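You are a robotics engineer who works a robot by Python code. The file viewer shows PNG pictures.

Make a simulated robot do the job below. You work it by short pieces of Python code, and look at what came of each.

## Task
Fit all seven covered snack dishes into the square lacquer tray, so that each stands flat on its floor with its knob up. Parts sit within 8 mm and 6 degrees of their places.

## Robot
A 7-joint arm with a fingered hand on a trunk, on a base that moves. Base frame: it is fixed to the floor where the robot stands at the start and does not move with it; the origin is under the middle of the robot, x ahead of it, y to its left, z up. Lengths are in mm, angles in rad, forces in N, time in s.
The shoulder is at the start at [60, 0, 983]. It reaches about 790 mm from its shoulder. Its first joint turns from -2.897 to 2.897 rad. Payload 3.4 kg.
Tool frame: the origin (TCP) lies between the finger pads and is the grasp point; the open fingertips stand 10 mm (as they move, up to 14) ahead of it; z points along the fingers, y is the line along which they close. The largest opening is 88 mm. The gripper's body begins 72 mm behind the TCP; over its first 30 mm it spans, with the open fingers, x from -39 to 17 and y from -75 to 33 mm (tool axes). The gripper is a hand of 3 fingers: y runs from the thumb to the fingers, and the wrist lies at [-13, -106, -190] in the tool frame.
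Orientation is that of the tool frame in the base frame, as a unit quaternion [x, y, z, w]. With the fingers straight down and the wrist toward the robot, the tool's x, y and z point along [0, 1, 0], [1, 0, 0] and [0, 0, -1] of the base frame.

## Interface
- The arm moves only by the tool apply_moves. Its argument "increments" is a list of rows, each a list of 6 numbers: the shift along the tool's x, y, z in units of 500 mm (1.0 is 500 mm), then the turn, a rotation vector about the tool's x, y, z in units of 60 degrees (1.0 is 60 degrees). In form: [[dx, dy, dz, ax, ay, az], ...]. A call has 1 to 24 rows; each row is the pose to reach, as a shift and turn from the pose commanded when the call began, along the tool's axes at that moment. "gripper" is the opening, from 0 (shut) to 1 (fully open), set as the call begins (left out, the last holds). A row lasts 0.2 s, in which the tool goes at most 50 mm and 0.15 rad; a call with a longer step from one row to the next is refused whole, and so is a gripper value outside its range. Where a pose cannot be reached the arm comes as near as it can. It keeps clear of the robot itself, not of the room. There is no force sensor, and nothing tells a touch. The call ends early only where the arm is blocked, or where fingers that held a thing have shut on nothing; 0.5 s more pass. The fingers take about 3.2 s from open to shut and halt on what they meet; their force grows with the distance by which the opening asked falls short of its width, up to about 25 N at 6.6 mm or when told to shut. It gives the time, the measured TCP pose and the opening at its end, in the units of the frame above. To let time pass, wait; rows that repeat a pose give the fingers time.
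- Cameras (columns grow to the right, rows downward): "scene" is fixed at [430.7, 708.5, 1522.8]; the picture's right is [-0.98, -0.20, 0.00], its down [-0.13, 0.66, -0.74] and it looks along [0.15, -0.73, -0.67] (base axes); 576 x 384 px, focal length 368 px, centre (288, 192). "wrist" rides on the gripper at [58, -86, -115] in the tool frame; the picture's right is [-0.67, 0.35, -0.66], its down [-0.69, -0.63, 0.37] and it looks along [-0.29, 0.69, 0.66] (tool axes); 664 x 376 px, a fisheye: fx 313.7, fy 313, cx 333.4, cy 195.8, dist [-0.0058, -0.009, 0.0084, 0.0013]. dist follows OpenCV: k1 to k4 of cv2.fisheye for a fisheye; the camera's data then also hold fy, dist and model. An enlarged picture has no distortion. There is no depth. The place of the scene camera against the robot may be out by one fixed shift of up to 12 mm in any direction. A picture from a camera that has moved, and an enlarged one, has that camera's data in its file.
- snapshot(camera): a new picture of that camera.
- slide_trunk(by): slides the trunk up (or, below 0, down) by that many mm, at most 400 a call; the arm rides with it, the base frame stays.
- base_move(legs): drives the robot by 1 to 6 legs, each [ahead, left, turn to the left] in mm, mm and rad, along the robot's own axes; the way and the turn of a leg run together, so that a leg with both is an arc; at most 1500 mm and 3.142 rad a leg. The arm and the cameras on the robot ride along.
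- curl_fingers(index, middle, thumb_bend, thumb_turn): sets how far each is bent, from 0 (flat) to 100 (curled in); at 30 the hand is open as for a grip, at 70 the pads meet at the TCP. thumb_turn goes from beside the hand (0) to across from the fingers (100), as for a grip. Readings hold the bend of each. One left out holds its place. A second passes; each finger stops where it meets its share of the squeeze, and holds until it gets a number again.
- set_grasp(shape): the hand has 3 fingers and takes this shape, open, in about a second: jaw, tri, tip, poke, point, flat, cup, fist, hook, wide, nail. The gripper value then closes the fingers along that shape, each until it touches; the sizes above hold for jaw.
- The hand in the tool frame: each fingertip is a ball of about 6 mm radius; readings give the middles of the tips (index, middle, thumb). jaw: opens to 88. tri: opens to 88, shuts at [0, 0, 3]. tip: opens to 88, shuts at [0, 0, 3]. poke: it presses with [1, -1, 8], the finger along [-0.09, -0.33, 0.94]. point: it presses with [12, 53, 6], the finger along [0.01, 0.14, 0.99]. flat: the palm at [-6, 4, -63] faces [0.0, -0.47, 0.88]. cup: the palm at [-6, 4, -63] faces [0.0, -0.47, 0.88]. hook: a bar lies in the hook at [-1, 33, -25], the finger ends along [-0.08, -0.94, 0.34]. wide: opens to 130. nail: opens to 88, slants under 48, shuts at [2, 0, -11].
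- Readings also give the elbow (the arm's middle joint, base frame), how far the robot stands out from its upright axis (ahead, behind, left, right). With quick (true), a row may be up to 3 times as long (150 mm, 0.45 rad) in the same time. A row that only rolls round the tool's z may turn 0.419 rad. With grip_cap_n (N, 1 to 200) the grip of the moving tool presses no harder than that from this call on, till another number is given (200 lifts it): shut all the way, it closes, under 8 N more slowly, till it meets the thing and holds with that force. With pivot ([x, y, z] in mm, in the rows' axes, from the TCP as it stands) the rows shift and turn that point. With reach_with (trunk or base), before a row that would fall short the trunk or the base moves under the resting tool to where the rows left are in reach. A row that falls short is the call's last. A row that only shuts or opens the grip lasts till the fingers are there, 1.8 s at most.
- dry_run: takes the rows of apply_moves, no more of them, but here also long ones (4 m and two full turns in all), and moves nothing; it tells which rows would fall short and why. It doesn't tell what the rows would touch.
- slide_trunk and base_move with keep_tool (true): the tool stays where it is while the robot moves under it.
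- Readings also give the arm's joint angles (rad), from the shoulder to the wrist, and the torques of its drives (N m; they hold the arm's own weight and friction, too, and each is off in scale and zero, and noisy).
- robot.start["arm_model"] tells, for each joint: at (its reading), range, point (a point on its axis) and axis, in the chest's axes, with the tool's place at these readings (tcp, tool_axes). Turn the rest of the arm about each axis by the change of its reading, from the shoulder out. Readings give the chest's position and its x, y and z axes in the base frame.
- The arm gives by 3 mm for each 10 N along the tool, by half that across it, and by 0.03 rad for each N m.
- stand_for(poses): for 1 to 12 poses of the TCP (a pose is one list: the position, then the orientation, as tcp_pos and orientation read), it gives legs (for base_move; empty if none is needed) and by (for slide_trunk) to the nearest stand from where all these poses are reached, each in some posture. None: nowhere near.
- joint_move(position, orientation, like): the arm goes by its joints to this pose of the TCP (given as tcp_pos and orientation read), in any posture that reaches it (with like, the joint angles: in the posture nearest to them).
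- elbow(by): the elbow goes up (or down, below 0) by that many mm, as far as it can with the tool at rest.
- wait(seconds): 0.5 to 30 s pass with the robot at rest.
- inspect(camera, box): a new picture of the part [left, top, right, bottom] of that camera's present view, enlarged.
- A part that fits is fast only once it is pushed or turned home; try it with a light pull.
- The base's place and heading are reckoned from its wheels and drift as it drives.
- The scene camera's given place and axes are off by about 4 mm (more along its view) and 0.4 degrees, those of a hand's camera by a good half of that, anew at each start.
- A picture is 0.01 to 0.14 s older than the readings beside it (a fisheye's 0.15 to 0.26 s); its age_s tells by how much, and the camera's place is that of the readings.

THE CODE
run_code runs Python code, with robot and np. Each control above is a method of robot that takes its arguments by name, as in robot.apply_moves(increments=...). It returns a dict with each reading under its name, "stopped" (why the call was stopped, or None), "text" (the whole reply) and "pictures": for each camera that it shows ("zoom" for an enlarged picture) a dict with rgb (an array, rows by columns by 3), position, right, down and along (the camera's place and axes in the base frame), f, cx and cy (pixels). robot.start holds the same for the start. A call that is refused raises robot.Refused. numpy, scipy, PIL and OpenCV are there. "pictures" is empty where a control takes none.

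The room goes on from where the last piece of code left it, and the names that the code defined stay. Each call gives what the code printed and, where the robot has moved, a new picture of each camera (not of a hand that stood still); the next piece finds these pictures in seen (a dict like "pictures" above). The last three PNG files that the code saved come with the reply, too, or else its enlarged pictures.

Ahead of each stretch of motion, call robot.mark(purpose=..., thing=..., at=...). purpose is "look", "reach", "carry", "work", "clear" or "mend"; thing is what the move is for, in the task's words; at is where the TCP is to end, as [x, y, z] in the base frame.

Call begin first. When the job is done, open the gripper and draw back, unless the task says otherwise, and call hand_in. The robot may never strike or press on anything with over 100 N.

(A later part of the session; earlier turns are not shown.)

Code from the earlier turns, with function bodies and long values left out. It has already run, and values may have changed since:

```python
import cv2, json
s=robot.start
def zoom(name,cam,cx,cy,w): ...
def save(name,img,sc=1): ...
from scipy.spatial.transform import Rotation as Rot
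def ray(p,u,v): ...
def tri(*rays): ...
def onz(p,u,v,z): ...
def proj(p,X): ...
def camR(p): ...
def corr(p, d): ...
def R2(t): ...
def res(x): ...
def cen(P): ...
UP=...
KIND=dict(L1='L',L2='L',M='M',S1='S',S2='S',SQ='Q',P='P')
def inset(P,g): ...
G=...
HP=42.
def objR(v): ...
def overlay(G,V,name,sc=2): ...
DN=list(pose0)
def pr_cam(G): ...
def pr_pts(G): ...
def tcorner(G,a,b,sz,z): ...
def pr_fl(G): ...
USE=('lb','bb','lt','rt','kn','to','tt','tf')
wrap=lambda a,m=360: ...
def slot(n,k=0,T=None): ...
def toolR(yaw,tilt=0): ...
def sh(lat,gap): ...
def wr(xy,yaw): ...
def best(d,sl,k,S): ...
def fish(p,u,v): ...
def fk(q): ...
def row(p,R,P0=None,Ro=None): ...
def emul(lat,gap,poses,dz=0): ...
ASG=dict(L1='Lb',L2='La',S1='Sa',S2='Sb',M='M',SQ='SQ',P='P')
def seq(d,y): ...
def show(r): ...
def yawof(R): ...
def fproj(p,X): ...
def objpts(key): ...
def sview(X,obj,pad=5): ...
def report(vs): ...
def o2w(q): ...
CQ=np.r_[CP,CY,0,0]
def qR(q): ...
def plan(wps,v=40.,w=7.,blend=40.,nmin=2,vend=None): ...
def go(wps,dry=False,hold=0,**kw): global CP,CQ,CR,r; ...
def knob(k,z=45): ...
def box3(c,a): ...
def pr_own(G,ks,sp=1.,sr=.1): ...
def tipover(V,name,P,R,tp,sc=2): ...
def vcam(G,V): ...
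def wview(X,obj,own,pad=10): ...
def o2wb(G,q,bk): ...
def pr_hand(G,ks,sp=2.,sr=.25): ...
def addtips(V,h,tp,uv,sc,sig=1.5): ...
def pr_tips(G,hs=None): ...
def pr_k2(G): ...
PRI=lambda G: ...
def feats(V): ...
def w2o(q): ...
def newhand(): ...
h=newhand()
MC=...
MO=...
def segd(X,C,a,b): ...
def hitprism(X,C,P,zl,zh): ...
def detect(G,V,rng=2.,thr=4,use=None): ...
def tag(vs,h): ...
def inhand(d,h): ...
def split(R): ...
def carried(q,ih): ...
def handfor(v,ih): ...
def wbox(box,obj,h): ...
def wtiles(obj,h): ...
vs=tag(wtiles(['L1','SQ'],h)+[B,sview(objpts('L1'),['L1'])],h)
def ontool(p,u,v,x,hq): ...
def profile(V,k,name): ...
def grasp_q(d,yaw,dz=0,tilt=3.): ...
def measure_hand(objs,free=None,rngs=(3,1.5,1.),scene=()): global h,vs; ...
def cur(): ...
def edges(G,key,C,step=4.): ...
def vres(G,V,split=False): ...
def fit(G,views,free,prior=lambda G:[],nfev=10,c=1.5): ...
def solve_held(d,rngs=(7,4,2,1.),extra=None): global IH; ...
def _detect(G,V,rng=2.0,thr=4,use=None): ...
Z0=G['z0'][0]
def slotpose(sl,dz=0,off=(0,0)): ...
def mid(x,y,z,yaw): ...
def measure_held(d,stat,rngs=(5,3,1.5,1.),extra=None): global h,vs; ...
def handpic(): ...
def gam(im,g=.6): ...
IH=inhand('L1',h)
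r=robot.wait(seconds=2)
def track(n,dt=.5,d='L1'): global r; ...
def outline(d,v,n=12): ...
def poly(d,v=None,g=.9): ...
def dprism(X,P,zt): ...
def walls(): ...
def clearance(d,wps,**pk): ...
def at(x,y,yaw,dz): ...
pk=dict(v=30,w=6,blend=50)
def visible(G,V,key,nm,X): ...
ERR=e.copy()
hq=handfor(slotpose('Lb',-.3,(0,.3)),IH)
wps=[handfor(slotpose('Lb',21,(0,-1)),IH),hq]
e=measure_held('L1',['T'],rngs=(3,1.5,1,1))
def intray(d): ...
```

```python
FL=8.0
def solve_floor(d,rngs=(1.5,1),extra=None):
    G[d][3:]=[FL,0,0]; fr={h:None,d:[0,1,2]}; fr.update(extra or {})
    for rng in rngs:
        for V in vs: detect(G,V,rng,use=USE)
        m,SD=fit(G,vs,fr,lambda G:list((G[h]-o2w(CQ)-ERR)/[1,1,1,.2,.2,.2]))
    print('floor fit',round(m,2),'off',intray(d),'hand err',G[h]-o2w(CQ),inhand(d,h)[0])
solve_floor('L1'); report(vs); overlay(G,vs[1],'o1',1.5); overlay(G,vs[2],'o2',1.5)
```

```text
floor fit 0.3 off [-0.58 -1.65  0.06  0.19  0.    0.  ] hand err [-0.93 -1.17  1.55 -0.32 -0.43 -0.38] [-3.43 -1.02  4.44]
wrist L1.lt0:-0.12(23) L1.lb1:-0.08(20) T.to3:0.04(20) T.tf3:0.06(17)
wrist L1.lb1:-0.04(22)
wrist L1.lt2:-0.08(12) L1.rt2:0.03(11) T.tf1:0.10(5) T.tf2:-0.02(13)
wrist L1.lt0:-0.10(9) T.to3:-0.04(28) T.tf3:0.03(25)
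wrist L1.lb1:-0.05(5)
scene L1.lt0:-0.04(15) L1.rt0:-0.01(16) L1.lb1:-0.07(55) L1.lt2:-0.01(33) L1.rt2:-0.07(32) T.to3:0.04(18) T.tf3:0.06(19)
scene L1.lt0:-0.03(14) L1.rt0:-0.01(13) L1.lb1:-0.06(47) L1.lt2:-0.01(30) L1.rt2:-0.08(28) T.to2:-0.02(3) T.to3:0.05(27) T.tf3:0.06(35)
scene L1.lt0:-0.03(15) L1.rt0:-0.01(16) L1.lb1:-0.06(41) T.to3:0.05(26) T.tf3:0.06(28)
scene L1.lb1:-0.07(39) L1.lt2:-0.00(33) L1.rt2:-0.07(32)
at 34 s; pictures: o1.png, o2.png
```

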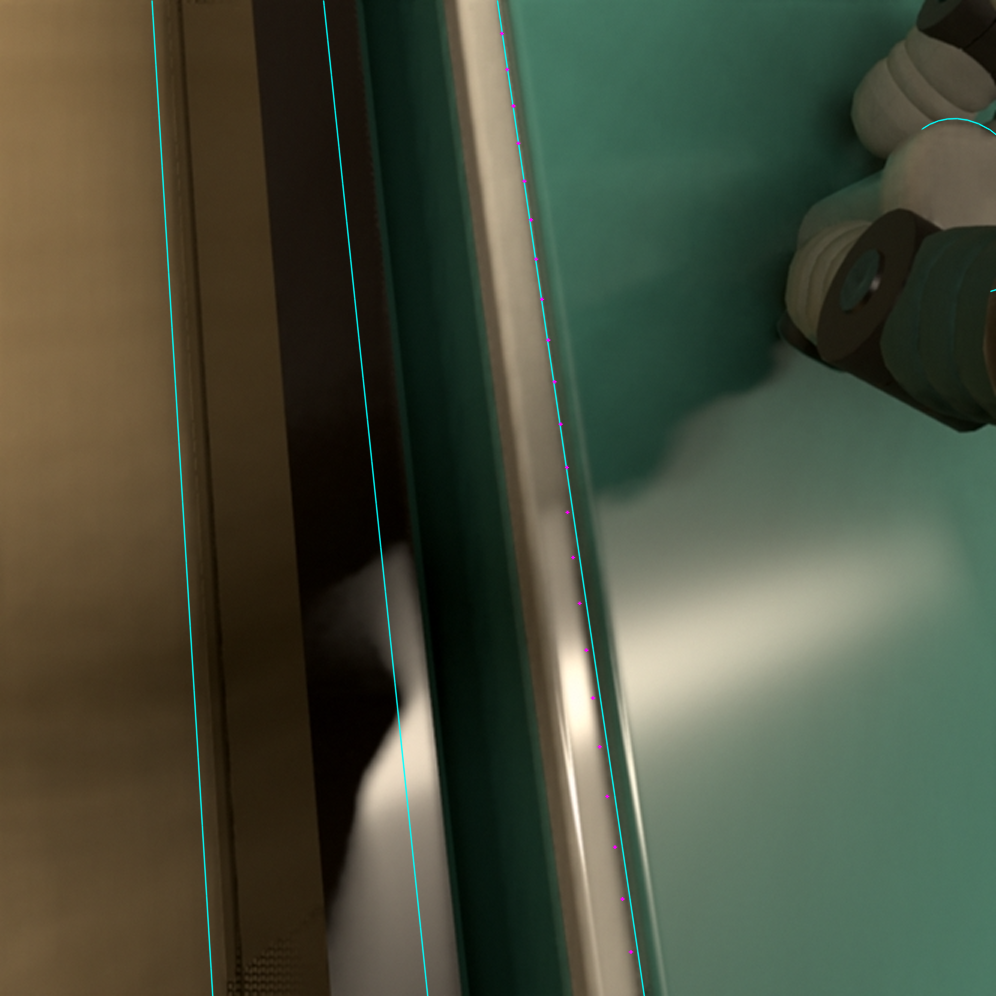

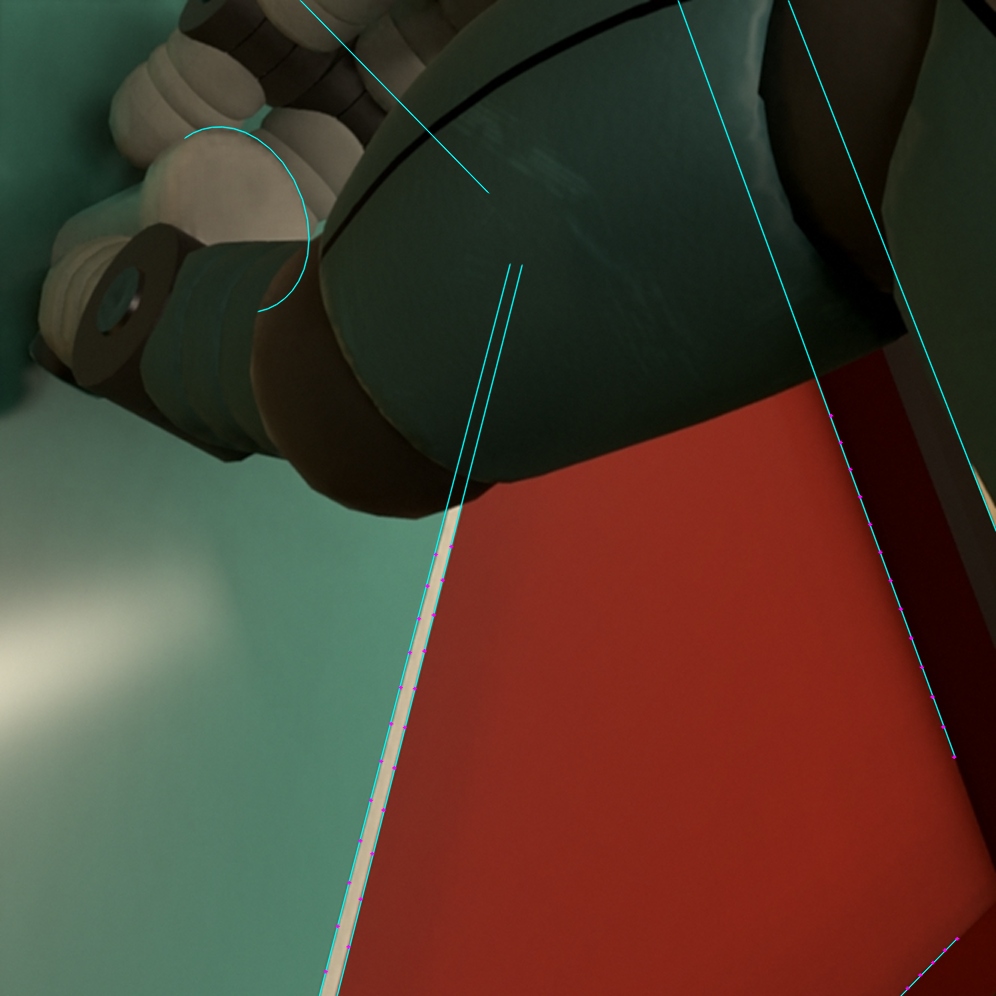

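```python
def nudge(dx,dy,dz=0,dyaw=0,**kw):
    q=cur(); q[:2]+=R2(np.radians(G['T'][2]))@np.array([dx,dy]); q[2]+=dz; q[3]+=dyaw; return go([q],v=3,**kw)
nudge(.9,2.3,-.2)
e=measure_held('L1',['T'],rngs=(3,1.5,1,1)); print(intray('L1')); solve_floor('L1')
```

```text
3 rows t 34.6 stopped None tcp [602.7, 23.7, 855.0] cmd [602.49  24.23 852.12] rot err deg [-0.25 -0.04 -0.19] grip 6.2 tips [[3.6, 10.0, 2.5], [-10.6, 8.5, 2.9], [0.3, -10.9, 2.0]]
  q [1.464, -1.108, 1.358, 2.552, 1.237, 0.592, -0.138] elbow [340.2, 360.0, 1104.5] chest [235.2, 143.6, 982.0] base [237.5, 138.9, -0.178] tq [-0.66, 4.04, -3.87, -2.49, 0.19, -0.18, 0.08]
fit 0.13 L1 [ 599.57   23.32 -101.47    8.65   -0.07   -0.03] pred [ 600.36   25.11 -101.38    7.19   -0.11    0.04] sd [0.1  0.21 0.07 0.21 0.1  0.1 ] 
 hand err [-0.6  -1.56  1.38 -0.19 -0.26 -0.03] sd [0.15 0.13 0.15 0.04 0.05 0.06] inhand [-3.64 -1.5   3.4 ] corner z [8.73 8.69 8.52]
[ 0.15  0.56  0.08  0.84 -0.07 -0.03]
floor fit 0.29 off [ 0.45 -0.08  0.04  0.19  0.    0.  ] hand err [-0.65 -1.88  0.88 -0.29 -0.43 -0.14] [-3.67 -1.09  3.58]
at 35 s; pictures: scene, wrist, 244_zoom.png, 245_zoom.png, 246_zoom.png
```

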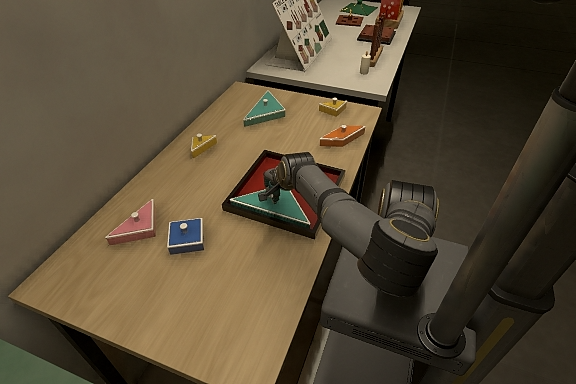

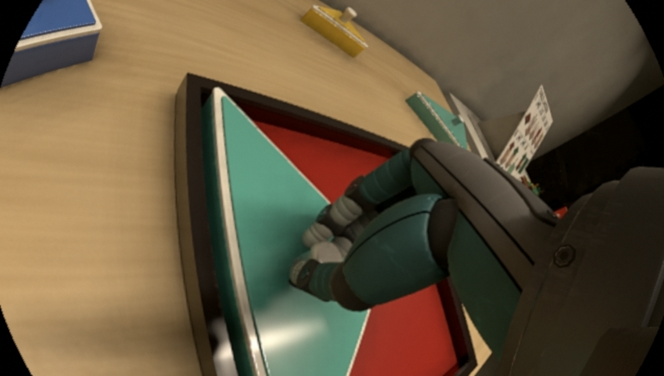

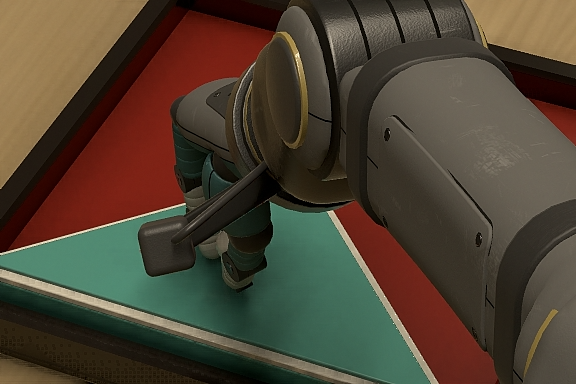

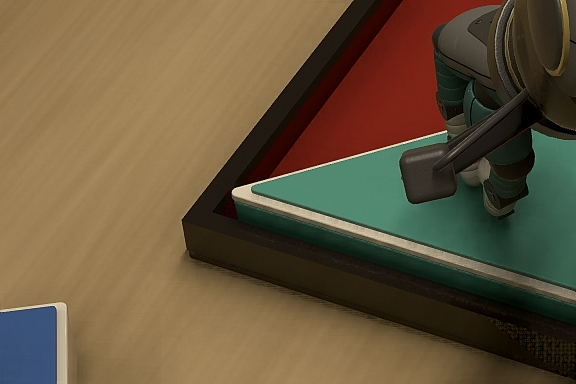

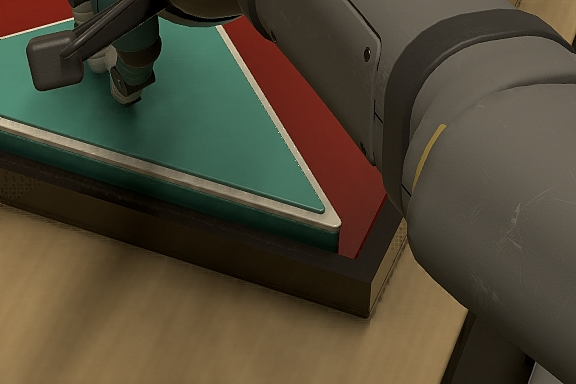

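```python
def curl(a,t=None):
    global r
    r=robot.curl_fingers(index=a,middle=a,thumb_bend=a if t is None else t); show(r); print('  bend',r['bend'])
robot.mark(purpose='clear',thing='large green snack dish (left)',at=[603,24,895])
curl(56)
assert r['fingertips'][0][1]>17 and r['fingertips'][1][1]>17 and r['fingertips'][2][1]<-18
ERR=np.array([.8,0,.3,0,-.25,-.05]); KOFF=np.array([-2.8,-1.,3.2])
g=grasp_q('SQ',20); up=cur()+[0,0,48,0,0,0]
robot.mark(purpose='reach',thing='blue square snack dish',at=[float(a) for a in g[:3]])
go([up,grasp_q('SQ',20,60),g],v=35,blend=25)
e=measure_hand(['SQ','M','S1'],scene=[]); report(vs); print(inhand('SQ',h)[0])
def check(ds,name='o2'):
    sv=tag([sview(objpts(d),ds+['T']) for d in ds]+[sview(objpts('T'),ds+['T'])],h)
    for d in ds: G[d][3:]=[FL,0,0]
    for rng in(3,1.5,1):
        for V in sv: detect(G,V,rng,use=USE)
        m,SD=fit(G,sv,{**{d:[0,1,2] for d in ds},'T':None})
    print('check',round(m,2),'tray moved',G['T']-G['T_0'],{d:intray(d)[:3] for d in ds}); overlay(G,sv[-1],name); return sv
sv=check(['L1']); overlay(G,vs[1],'o1')
```

```text
t 35.7 stopped None tcp [601.8, 22.7, 854.5] cmd [602.49  24.23 852.12] rot err deg [-0.25 -0.04 -0.19] grip 29.5 tips [[4.6, 21.9, 2.4], [-9.0, 22.5, 2.7], [-2.6, -22.5, 2.1]]
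  q [1.464, -1.107, 1.363, 2.553, 1.241, 0.588, -0.136] elbow [340.2, 360.0, 1104.5] chest [235.3, 143.7, 982.0] base [237.5, 138.9, -0.178] tq [0.12, 4.29, -4.2, -1.82, 0.06, -0.42, 0.01]
  bend [56.0, 56.0, 55.0, 100.0]
16 rows t 39.5 stopped None tcp [792.9, 162.1, 845.0] cmd [792.63 161.71 844.98] rot err deg [-0.38  0.05 -0.22] grip 29.6 tips [[4.6, 21.9, 2.4], [-9.0, 22.5, 2.7], [-2.6, -22.5, 2.1]]
  q [2.161, -0.724, 2.07, 1.861, 1.59, 0.759, -1.482] elbow [443.8, 242.9, 1169.7] chest [236.5, 142.9, 983.9] base [237.5, 138.9, -0.178] tq [0.54, 7.6, -3.34, -3.5, 0.43, 0.05, -0.01]
fit 0.23 hand err [ 0.35  0.41 -0.74  0.05 -0.07  0.08] sd [0.09 0.05 0.13 0.08 0.09 0.11]
wrist SQ.lt1:-0.03(6) SQ.rt1:0.04(6) SQ.lb2:0.02(8)
wrist SQ.lb2:0.01(9) SQ.lb3:0.00(16) SQ.bb3:-0.67(7) SQ.kn:0.01(5)
wrist SQ.lt0:-0.01(3) SQ.rt0:0.06(4) SQ.lb3:0.04(6) SQ.kn:0.02(6)
wrist SQ.lt1:-0.06(6) SQ.rt1:0.02(5) M.lb2:0.09(7) M.bb2:-0.45(8)
wrist SQ.bb3:-0.75(5)
[-3.35 -0.7   2.86]
check 0.28 tray moved [-0.73 -3.13 -0.  ] {'L1': array([0.61, 3.31, 0.05])}
at 40 s; pictures: scene, wrist, o2.png, o1.png
```

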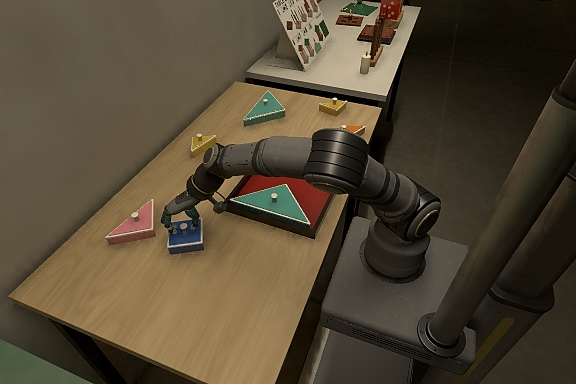

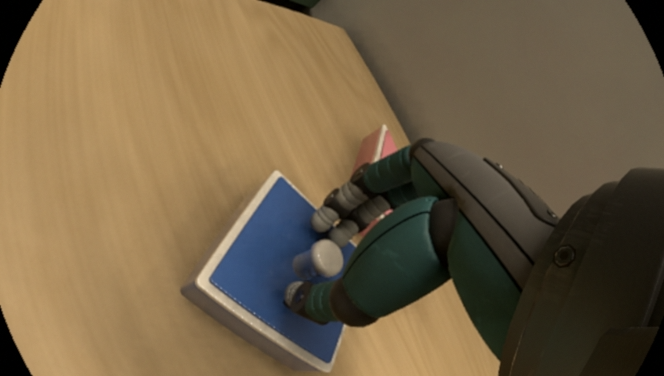

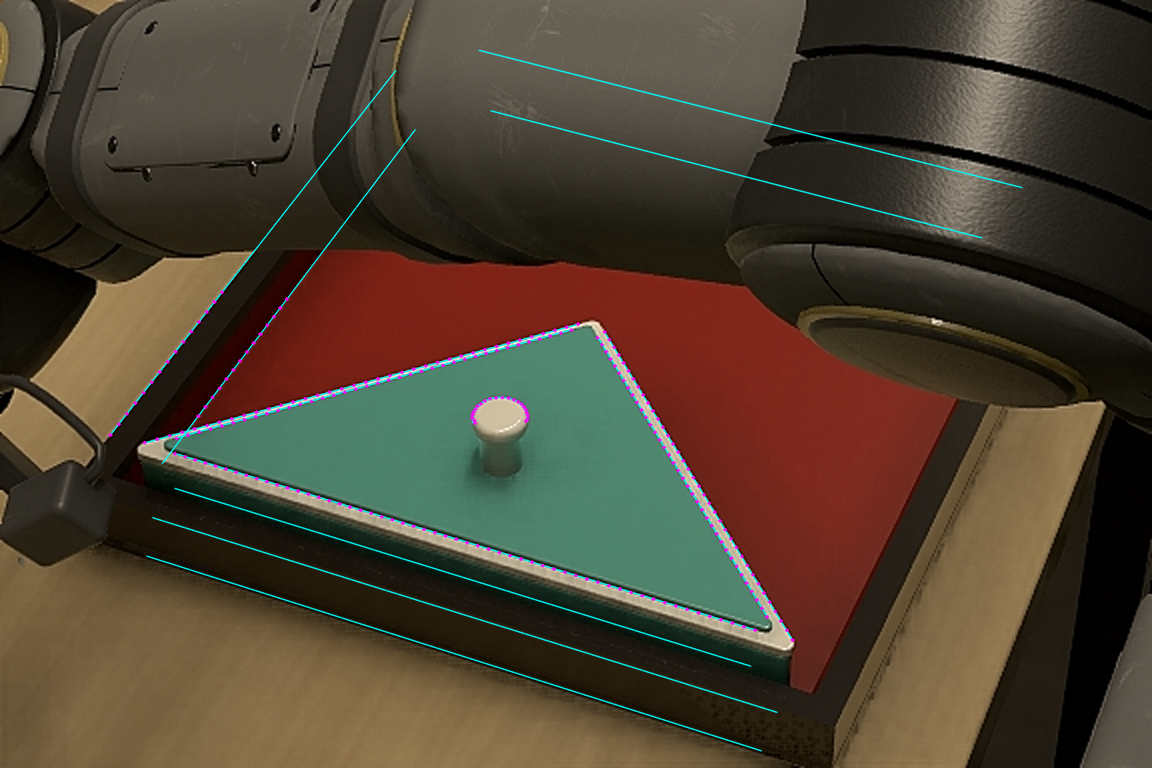

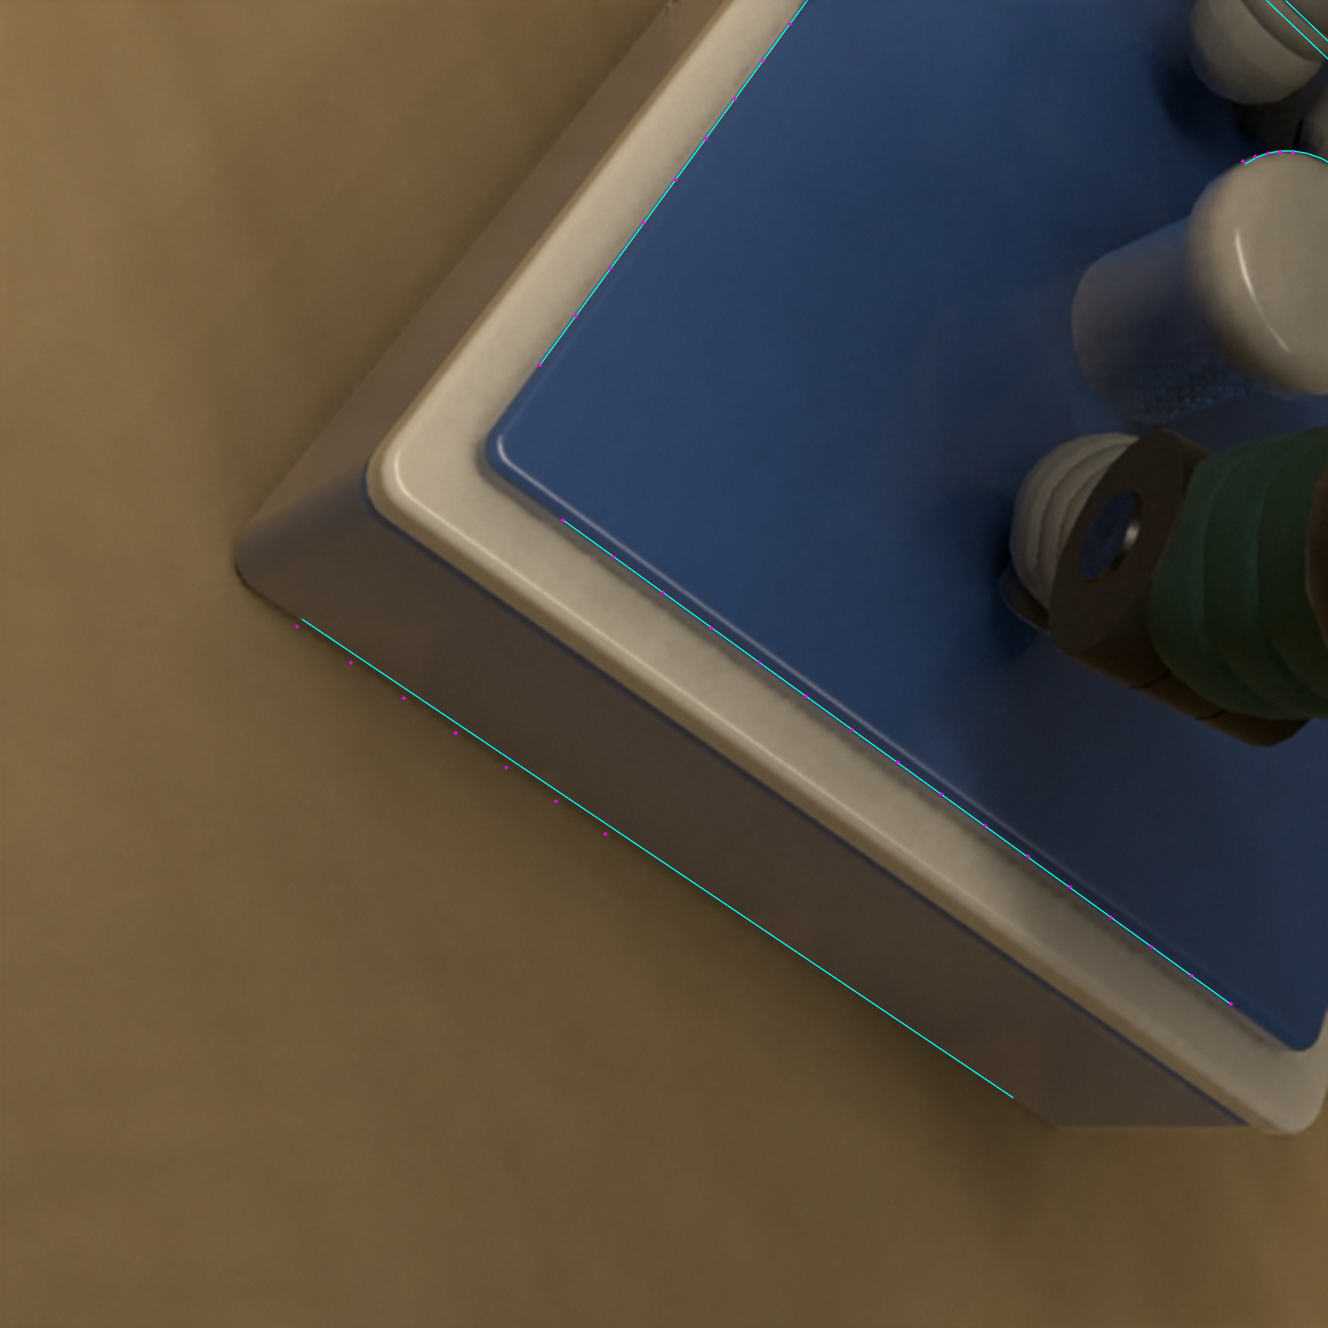

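```python
G['T']=G['T_0'].copy(); print(intray('L1'))
def check(ds,name='o2'):
    sv=tag([sview(objpts(d),ds+['T']) for d in ds]+[sview(objpts('T'),ds+['T'])],h); T0=G['T'].copy(); x0={d:G[d].copy() for d in ds}
    for d in ds: G[d][3:]=[FL,0,0]
    for rng in(3,1.5,1):
        for V in sv: detect(G,V,rng,use=USE)
        m,SD=fit(G,sv,{**{d:[0,1,2] for d in ds},'T':None},lambda G:list((G['T']-T0)/.5)+[a for d in ds for a in(G[d]-x0[d])[:3]/1.5])
    print('check',round(m,2),'tray moved',G['T']-G['T_0'],SD['T'],{d:intray(d)[:3] for d in ds}); overlay(G,sv[-1],name); return sv
ERR=e.copy(); IH=inhand('SQ',h)
curl(67)
measure_held('SQ',['M']); save('o1',gam(handpic()['rgb'])); overlay(G,vs[5],'o2')
```

```text
[0.53 0.1  0.05 0.19 0.   0.  ]
t 41.7 stopped None tcp [792.8, 160.7, 844.5] cmd [792.63 161.71 844.98] rot err deg [-0.38  0.05 -0.22] grip 5.8 tips [[4.3, 11.1, 3.1], [-9.4, 12.0, 4.3], [-1.0, -9.9, 3.5]]
  q [2.155, -0.723, 2.068, 1.864, 1.588, 0.757, -1.482] elbow [441.9, 246.2, 1170.0] chest [236.5, 142.9, 983.9] base [237.5, 138.9, -0.178] tq [0.24, 8.15, -3.87, -3.62, 0.32, 0.14, 0.04]
  bend [65.0, 63.0, 71.0, 100.0]
fit 0.26 SQ [ 797.53  161.64 -117.06   -0.44   -0.04    0.12] pred [ 794.6   160.99 -113.83    0.      0.     -0.  ] sd [0.3  0.43 0.12 0.57 0.12 0.17] 
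 hand err [-0.09  0.43 -1.72  0.04 -0.11  0.14] sd [0.29 0.44 0.53 0.11 0.15 0.13] inhand [-3.91  2.72  2.5 ] corner z [-0.35 -0.53 -0.54 -0.35]
at 42 s; pictures: scene, wrist, o1.png, o2.png
```

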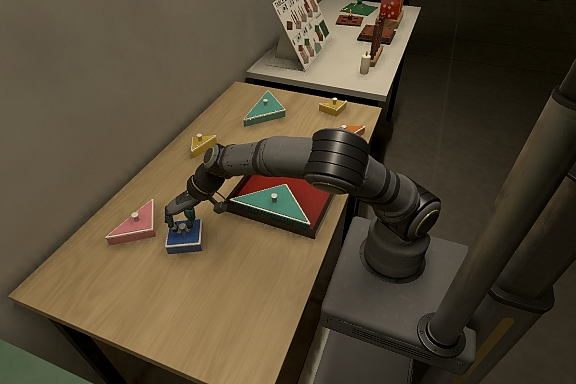

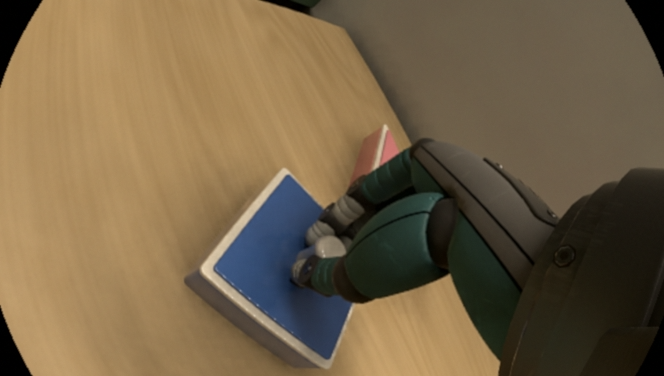

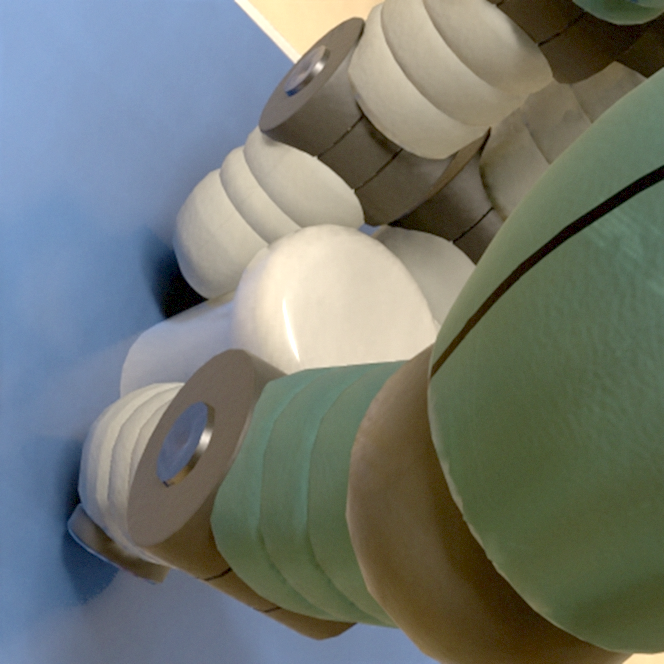

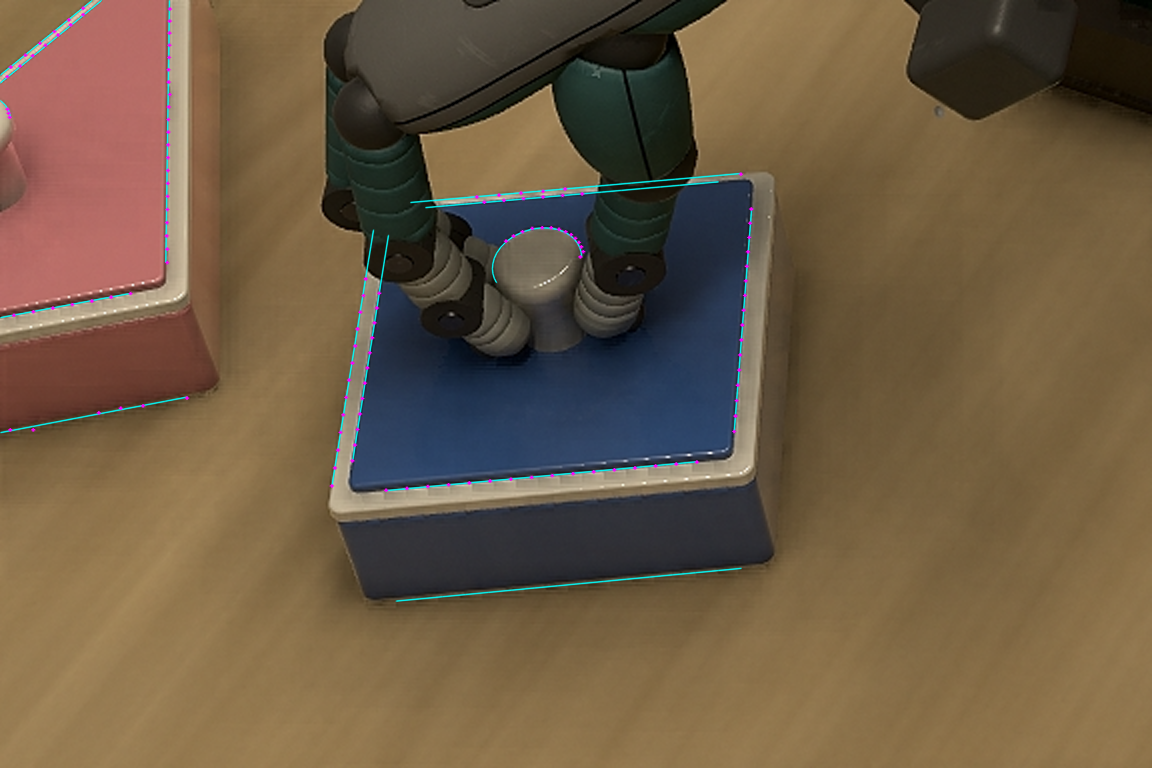

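```python
import io,contextlib
def track(n,dt=.5,d='L1',stat=['SQ']):
    global r
    ims=[]
    for i in range(n):
        r=robot.wait(seconds=dt); p=handpic(); ims.append(cv2.resize(gam(p['rgb']),None,fx=.6,fy=.6,interpolation=cv2.INTER_AREA))
        print(r['t'],r['bend'],r['fingertips'],r['grip_width'],end=' ')
        with contextlib.redirect_stdout(io.StringIO()): measure_held(d,stat)
        print(G[d],IH[0])
    save('o1',np.hstack(ims))
track(3,.6,'SQ',['M'])
```

```text
42.3 [70.0, 71.0, 60.0, 100.0] [[5.5, 7.4, 2.7], [-9.5, 5.9, 1.6], [-0.6, -15.7, 1.2]] 8.6 [ 794.82  161.55 -117.12   -0.75    0.      0.02] [-3.    0.3   2.51]
42.9 [67.0, 70.0, 62.0, 100.0] [[4.5, 8.7, 2.7], [-9.2, 7.9, 2.6], [0.8, -13.4, 0.9]] 7.6 [ 794.07  162.56 -118.17   -0.42   -0.03    0.13] [-1.59 -0.58  2.54]
43.5 [67.0, 70.0, 62.0, 100.0] [[4.5, 8.7, 2.7], [-9.2, 7.9, 2.6], [0.8, -13.4, 0.9]] 7.6 [ 794.13  162.51 -118.3    -0.51   -0.02    0.13] [-1.51 -0.39  2.55]
at 44 s; pictures: scene, wrist, o1.png
```

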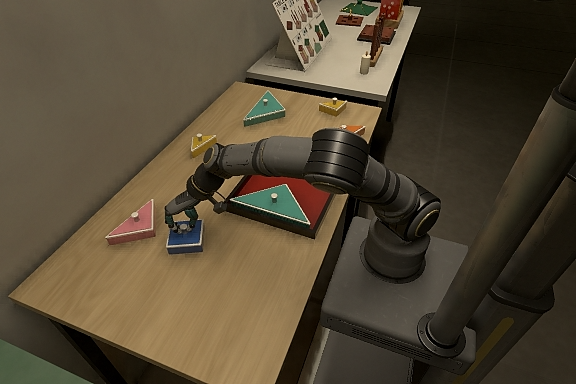

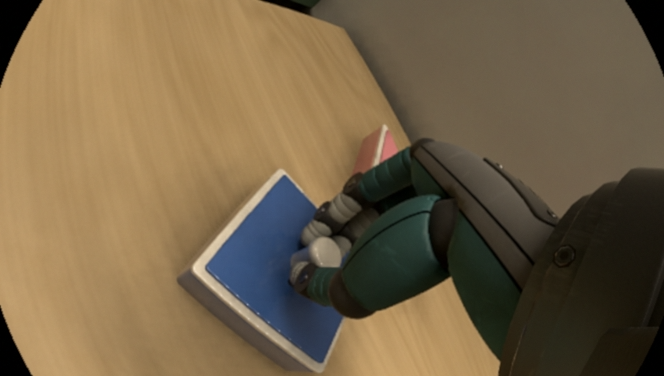

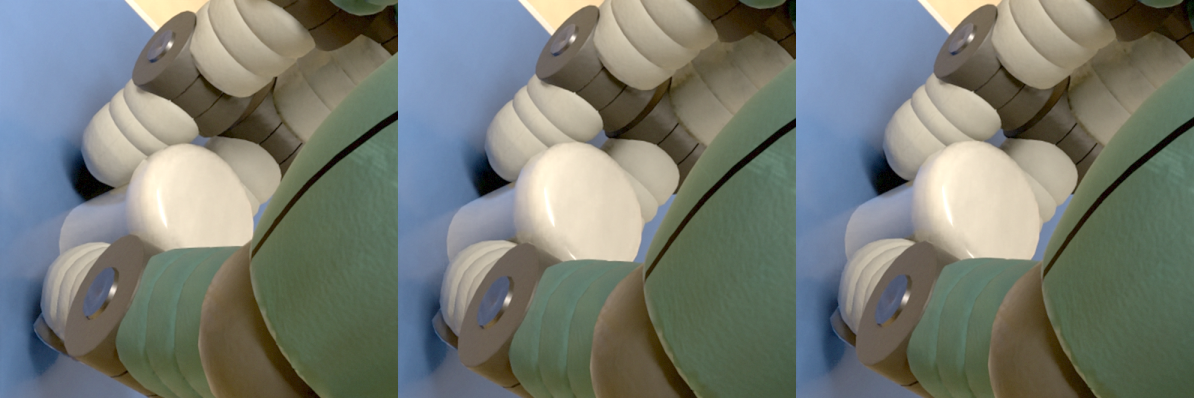

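```python
IH0=IH[0].copy(); IH0[2]=3.; ih_=IH
t=slot('SQ'); robot.mark(purpose='carry',thing='blue square snack dish',at=[float(t[0]),float(t[1]),853.])
go([cur()+[0,0,7,0,0,0]],v=6); print(r['bend'])
measure_held('SQ',['M']); dR=np.degrees(Rot.from_matrix(IH[1]@ih_[1].T).as_rotvec()); print(IH[0]-ih_[0],dR)
def target(d,dz=0,off=(0,0),dyaw=0):
    v=slotpose(ASG[d],dz,off); v[3]=FL+dz; v[2]=G[d][2]+wrap(v[2]-G[d][2],{'SQ':90,'P':180}.get(d,360))+dyaw; return v
if G['SQ'][3]>4 and abs(dR).max()<3:
    v=G['SQ']; wps=[at(v[0],v[1],v[2],72),handfor(target('SQ',68,(-2,-3)),IH),handfor(target('SQ',40,(-2,-2)),IH)]; pk=dict(v=35,blend=35)
    if clearance('SQ',wps,**pk)>5:
        go(wps,**pk); print(r['bend'])
        if not r['stopped']:
            e=measure_held('SQ',['T','L1'],rngs=(6,3,1.5,1)); print(intray('SQ')); report(vs)
overlay(G,vs[5],'o2'); save('o1',gam(handpic()['rgb']))
```

```text
4 rows t 44.6 stopped None tcp [792.7, 159.7, 851.8] cmd [792.63 161.71 851.98] rot err deg [-0.38  0.05 -0.22] grip 7.5 tips [[5.1, 10.1, 3.2], [-9.2, 7.9, 2.6], [0.8, -11.9, 0.7]]
  q [2.147, -0.709, 2.049, 1.861, 1.562, 0.766, -1.459] elbow [443.2, 239.9, 1170.8] chest [236.6, 142.9, 983.9] base [237.5, 138.9, -0.178] tq [-0.15, 8.9, -4.22, -3.87, 0.42, 0.08, 0.05]
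[67.0, 70.0, 62.0, 100.0]
fit 0.32 SQ [ 793.65  161.81 -120.43    7.11   -1.59    1.38] pred [ 794.25  162.82 -118.26    7.33    0.      0.09] sd [0.3  0.44 0.12 0.56 0.12 0.17] 
 hand err [-0.31 -0.71 -0.89  0.11 -0.07  0.26] sd [0.29 0.45 0.53 0.11 0.15 0.14] inhand [-1.42 -0.28  2.64] corner z [9.25 6.74 5.02 7.53]
[0.09 0.11 0.09] [ 1.56 -1.25  2.17]
M:36 M:36 M:42 L1:59 L1:40 L1:33 L1:33 kL1:14 kL1:12 kL1:13 kL1:13 kL1:14 kL1:26 L1:17 L1:10
15 rows t 49.0 stopped None tcp [517.6, -45.6, 893.7] cmd [518.7  -46.53 892.76] rot err deg [-0.27  0.21 -0.35] grip 7.4 tips [[5.1, 10.1, 3.2], [-9.2, 7.9, 2.6], [0.8, -11.9, 0.7]]
  q [1.894, 0.016, 0.988, 2.241, 0.754, 1.19, -2.145] elbow [309.2, 98.6, 1241.6] chest [234.3, 143.5, 983.1] base [237.5, 138.9, -0.178] tq [-0.23, -2.29, 0.37, -3.69, 0.55, 0.38, 0.03]
[67.0, 69.0, 62.0, 100.0]
fit 0.22 SQ [ 518.36  -45.98 -103.42   49.17   -0.47    0.15] pred [ 521.41  -45.76 -101.55   48.     -0.     -0.  ] sd [0.08 0.1  0.11 0.08 0.1  0.14] 
 hand err [-2.63  0.17  0.4  -0.43 -0.21  0.02] sd [0.11 0.11 0.11 0.04 0.04 0.04] inhand [-1.36 -0.3   2.61] corner z [49.68 49.14 48.67 49.21]
[-4.94 -2.82 -1.87 41.36 -0.47  0.15]
wrist SQ.lt1:0.06(5) SQ.lb2:0.03(10) T.to0:0.01(28) L1.lt1:0.02(34) L1.rt1:-0.03(35) L1.lb2:-0.09(18) L1.kn:-0.11(6)
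wrist SQ.lb2:-0.03(7) SQ.lb3:0.06(14)
wrist SQ.lt0:-0.03(7) SQ.rt0:-0.01(8) SQ.lb3:0.03(4) T.to3:-0.02(15) T.tf3:0.03(13)
wrist SQ.lt1:0.03(5) T.to0:-0.02(21) L1.lt1:0.04(27) L1.rt1:-0.06(26) L1.kn:-0.20(22)
wrist T.to0:0.05(6) L1.lt1:0.09(5) L1.rt1:-0.05(7) L1.lb2:0.03(7)
scene SQ.lt0:0.10(8) SQ.lb1:0.26(16) SQ.lb2:-0.03(16) SQ.lt3:0.07(12) SQ.rt3:0.02(13) SQ.kn:-0.01(9) T.to2:-0.02(27) T.tf2:0.05(22) T.tf3:0.05(4) L1.lt0:-0.07(17) L1.rt0:-0.04(16) L1.lb1:-0.06(13) L1.lt2:0.00(30) L1.rt2:-0.08(28) L1.kn:0.02(22)
at 49 s; pictures: scene, wrist, o2.png, o1.png
```

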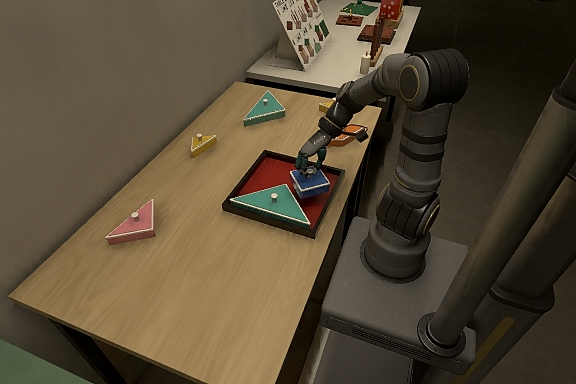

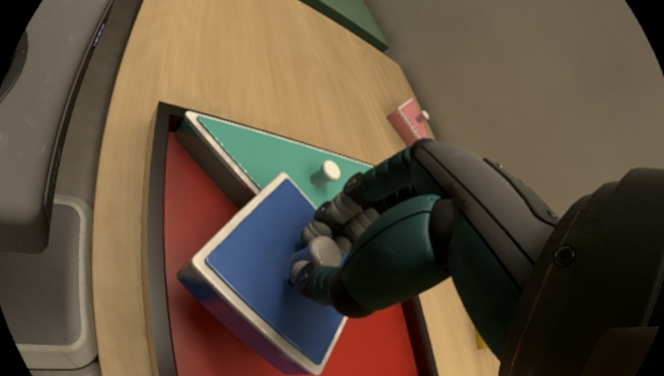

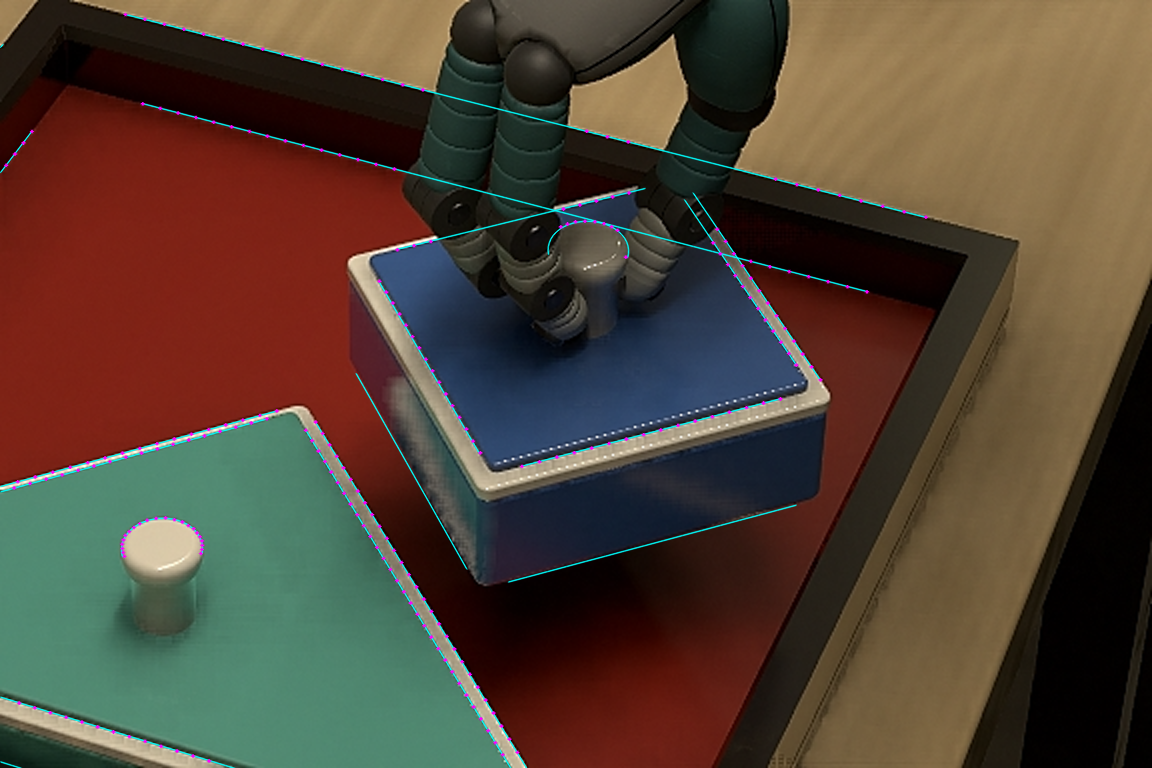

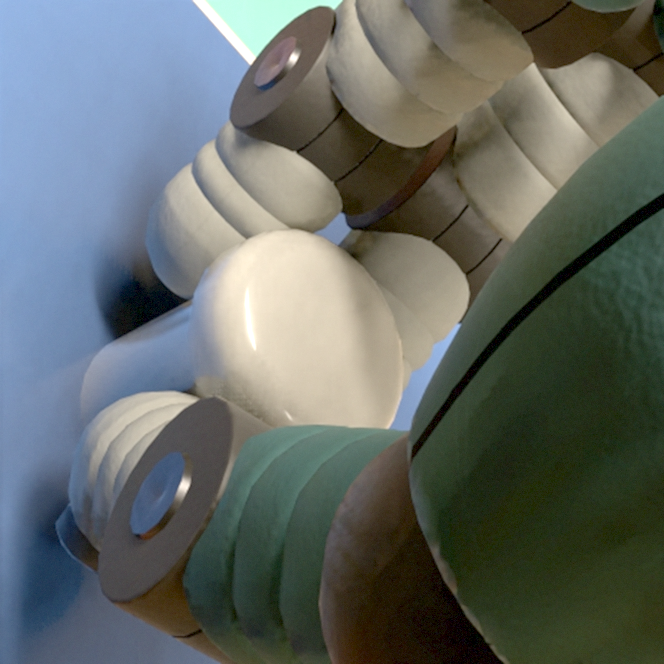

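```python
ERR=e.copy(); IH0=IH[0].copy()
wps=[handfor(target('SQ',32,(-2,-2)),IH),handfor(target('SQ',20,(-1,-1)),IH),handfor(target('SQ',2.,(0.2,0.2)),IH)]; pk=dict(v=10,blend=6)
clearance('SQ',wps,**pk); go(wps,**pk)
e=measure_held('SQ',['T','L1'],rngs=(3,1.5,1)); print(intray('SQ')); overlay(G,vs[5],'o2')
```

```text
L1:9 L1:6 L1:5 T:1 T:1 T:2 T:2
7 rows t 50.7 stopped None tcp [524.0, -44.5, 855.8] cmd [524.3  -44.66 853.59] rot err deg [-0.28  0.04 -0.11] grip 7.4 tips [[5.1, 10.1, 3.2], [-9.2, 7.9, 2.6], [0.8, -11.9, 0.7]]
  q [1.808, 0.229, 0.967, 2.246, 0.634, 1.016, -2.128] elbow [289.3, 49.4, 1236.2] chest [234.3, 143.4, 983.1] base [237.5, 138.9, -0.178] tq [-0.25, -3.76, 1.1, -3.23, 0.45, 0.39, 0.0]
fit 0.29 SQ [ 526.05  -44.27 -101.53   11.62   -0.06    0.02] pred [ 524.    -44.05 -101.55   10.     -0.      0.  ] sd [0.08 0.11 0.12 0.09 0.09 0.13] 
 hand err [-0.54 -0.07  2.02 -0.4  -0.35 -0.01] sd [0.11 0.12 0.12 0.06 0.06 0.05] inhand [-1.32 -0.31  2.62] corner z [11.69 11.62 11.55 11.62]
[ 2.25  0.39  0.02  3.81 -0.06  0.02]
at 51 s; pictures: scene, wrist, o2.png
```

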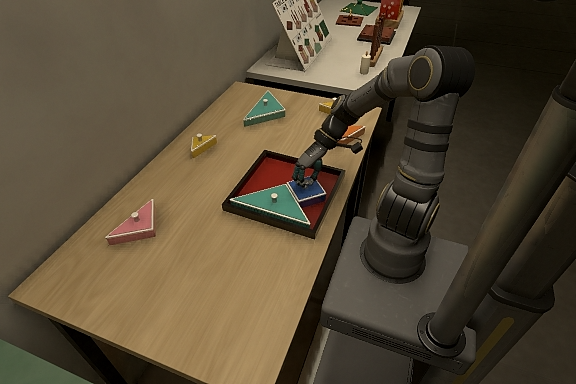

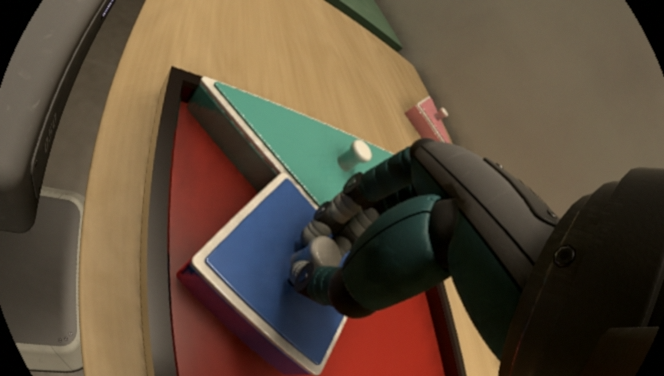

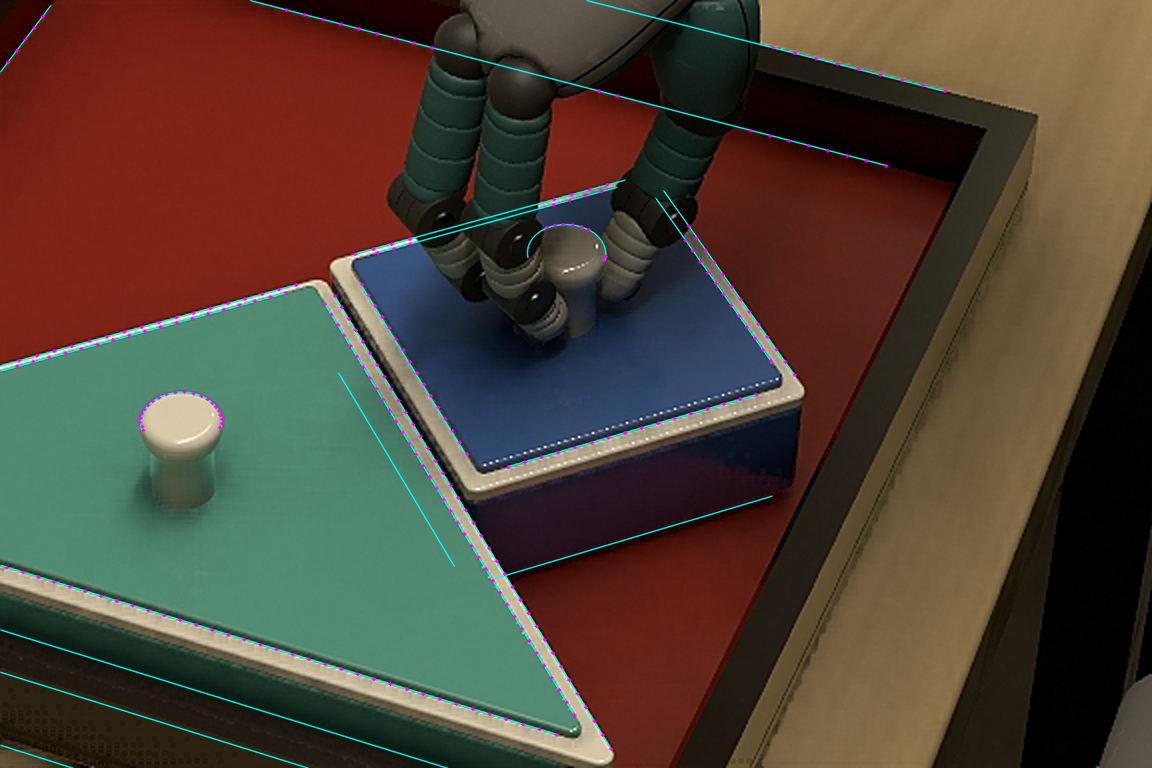

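```python
nudge(-1.7,-.1,-4.0)
e=measure_held('SQ',['T','L1'],rngs=(4,1.5,1)); print(intray('SQ')); overlay(G,vs[5],'o2')
```

```text
4 rows t 51.9 stopped None tcp [522.4, -45.0, 852.1] cmd [522.62 -44.42 849.59] rot err deg [-0.38  0.09 -0.11] grip 7.2 tips [[5.1, 10.1, 3.2], [-9.2, 7.9, 2.6], [0.8, -11.9, 0.7]]
  q [1.808, 0.239, 0.962, 2.253, 0.63, 1.004, -2.135] elbow [286.9, 45.8, 1231.1] chest [234.3, 143.5, 983.1] base [237.5, 138.9, -0.178] tq [-0.15, -3.7, 0.68, -2.23, -0.09, 0.21, 0.03]
fit 0.3 SQ [ 525.09  -44.75 -101.58    8.15   -0.2     0.21] pred [ 522.28  -43.78 -101.55    6.      0.07    0.05] sd [0.08 0.11 0.12 0.09 0.1  0.13] 
 hand err [-0.2  -0.84  1.8  -0.34 -0.37  0.06] sd [0.11 0.12 0.12 0.06 0.06 0.05] inhand [-1.51  0.06  1.88] corner z [8.39 7.98 7.91 8.32]
[ 1.4  -0.27 -0.03  0.34 -0.2   0.21]
at 52 s; pictures: scene, wrist, o2.png
```

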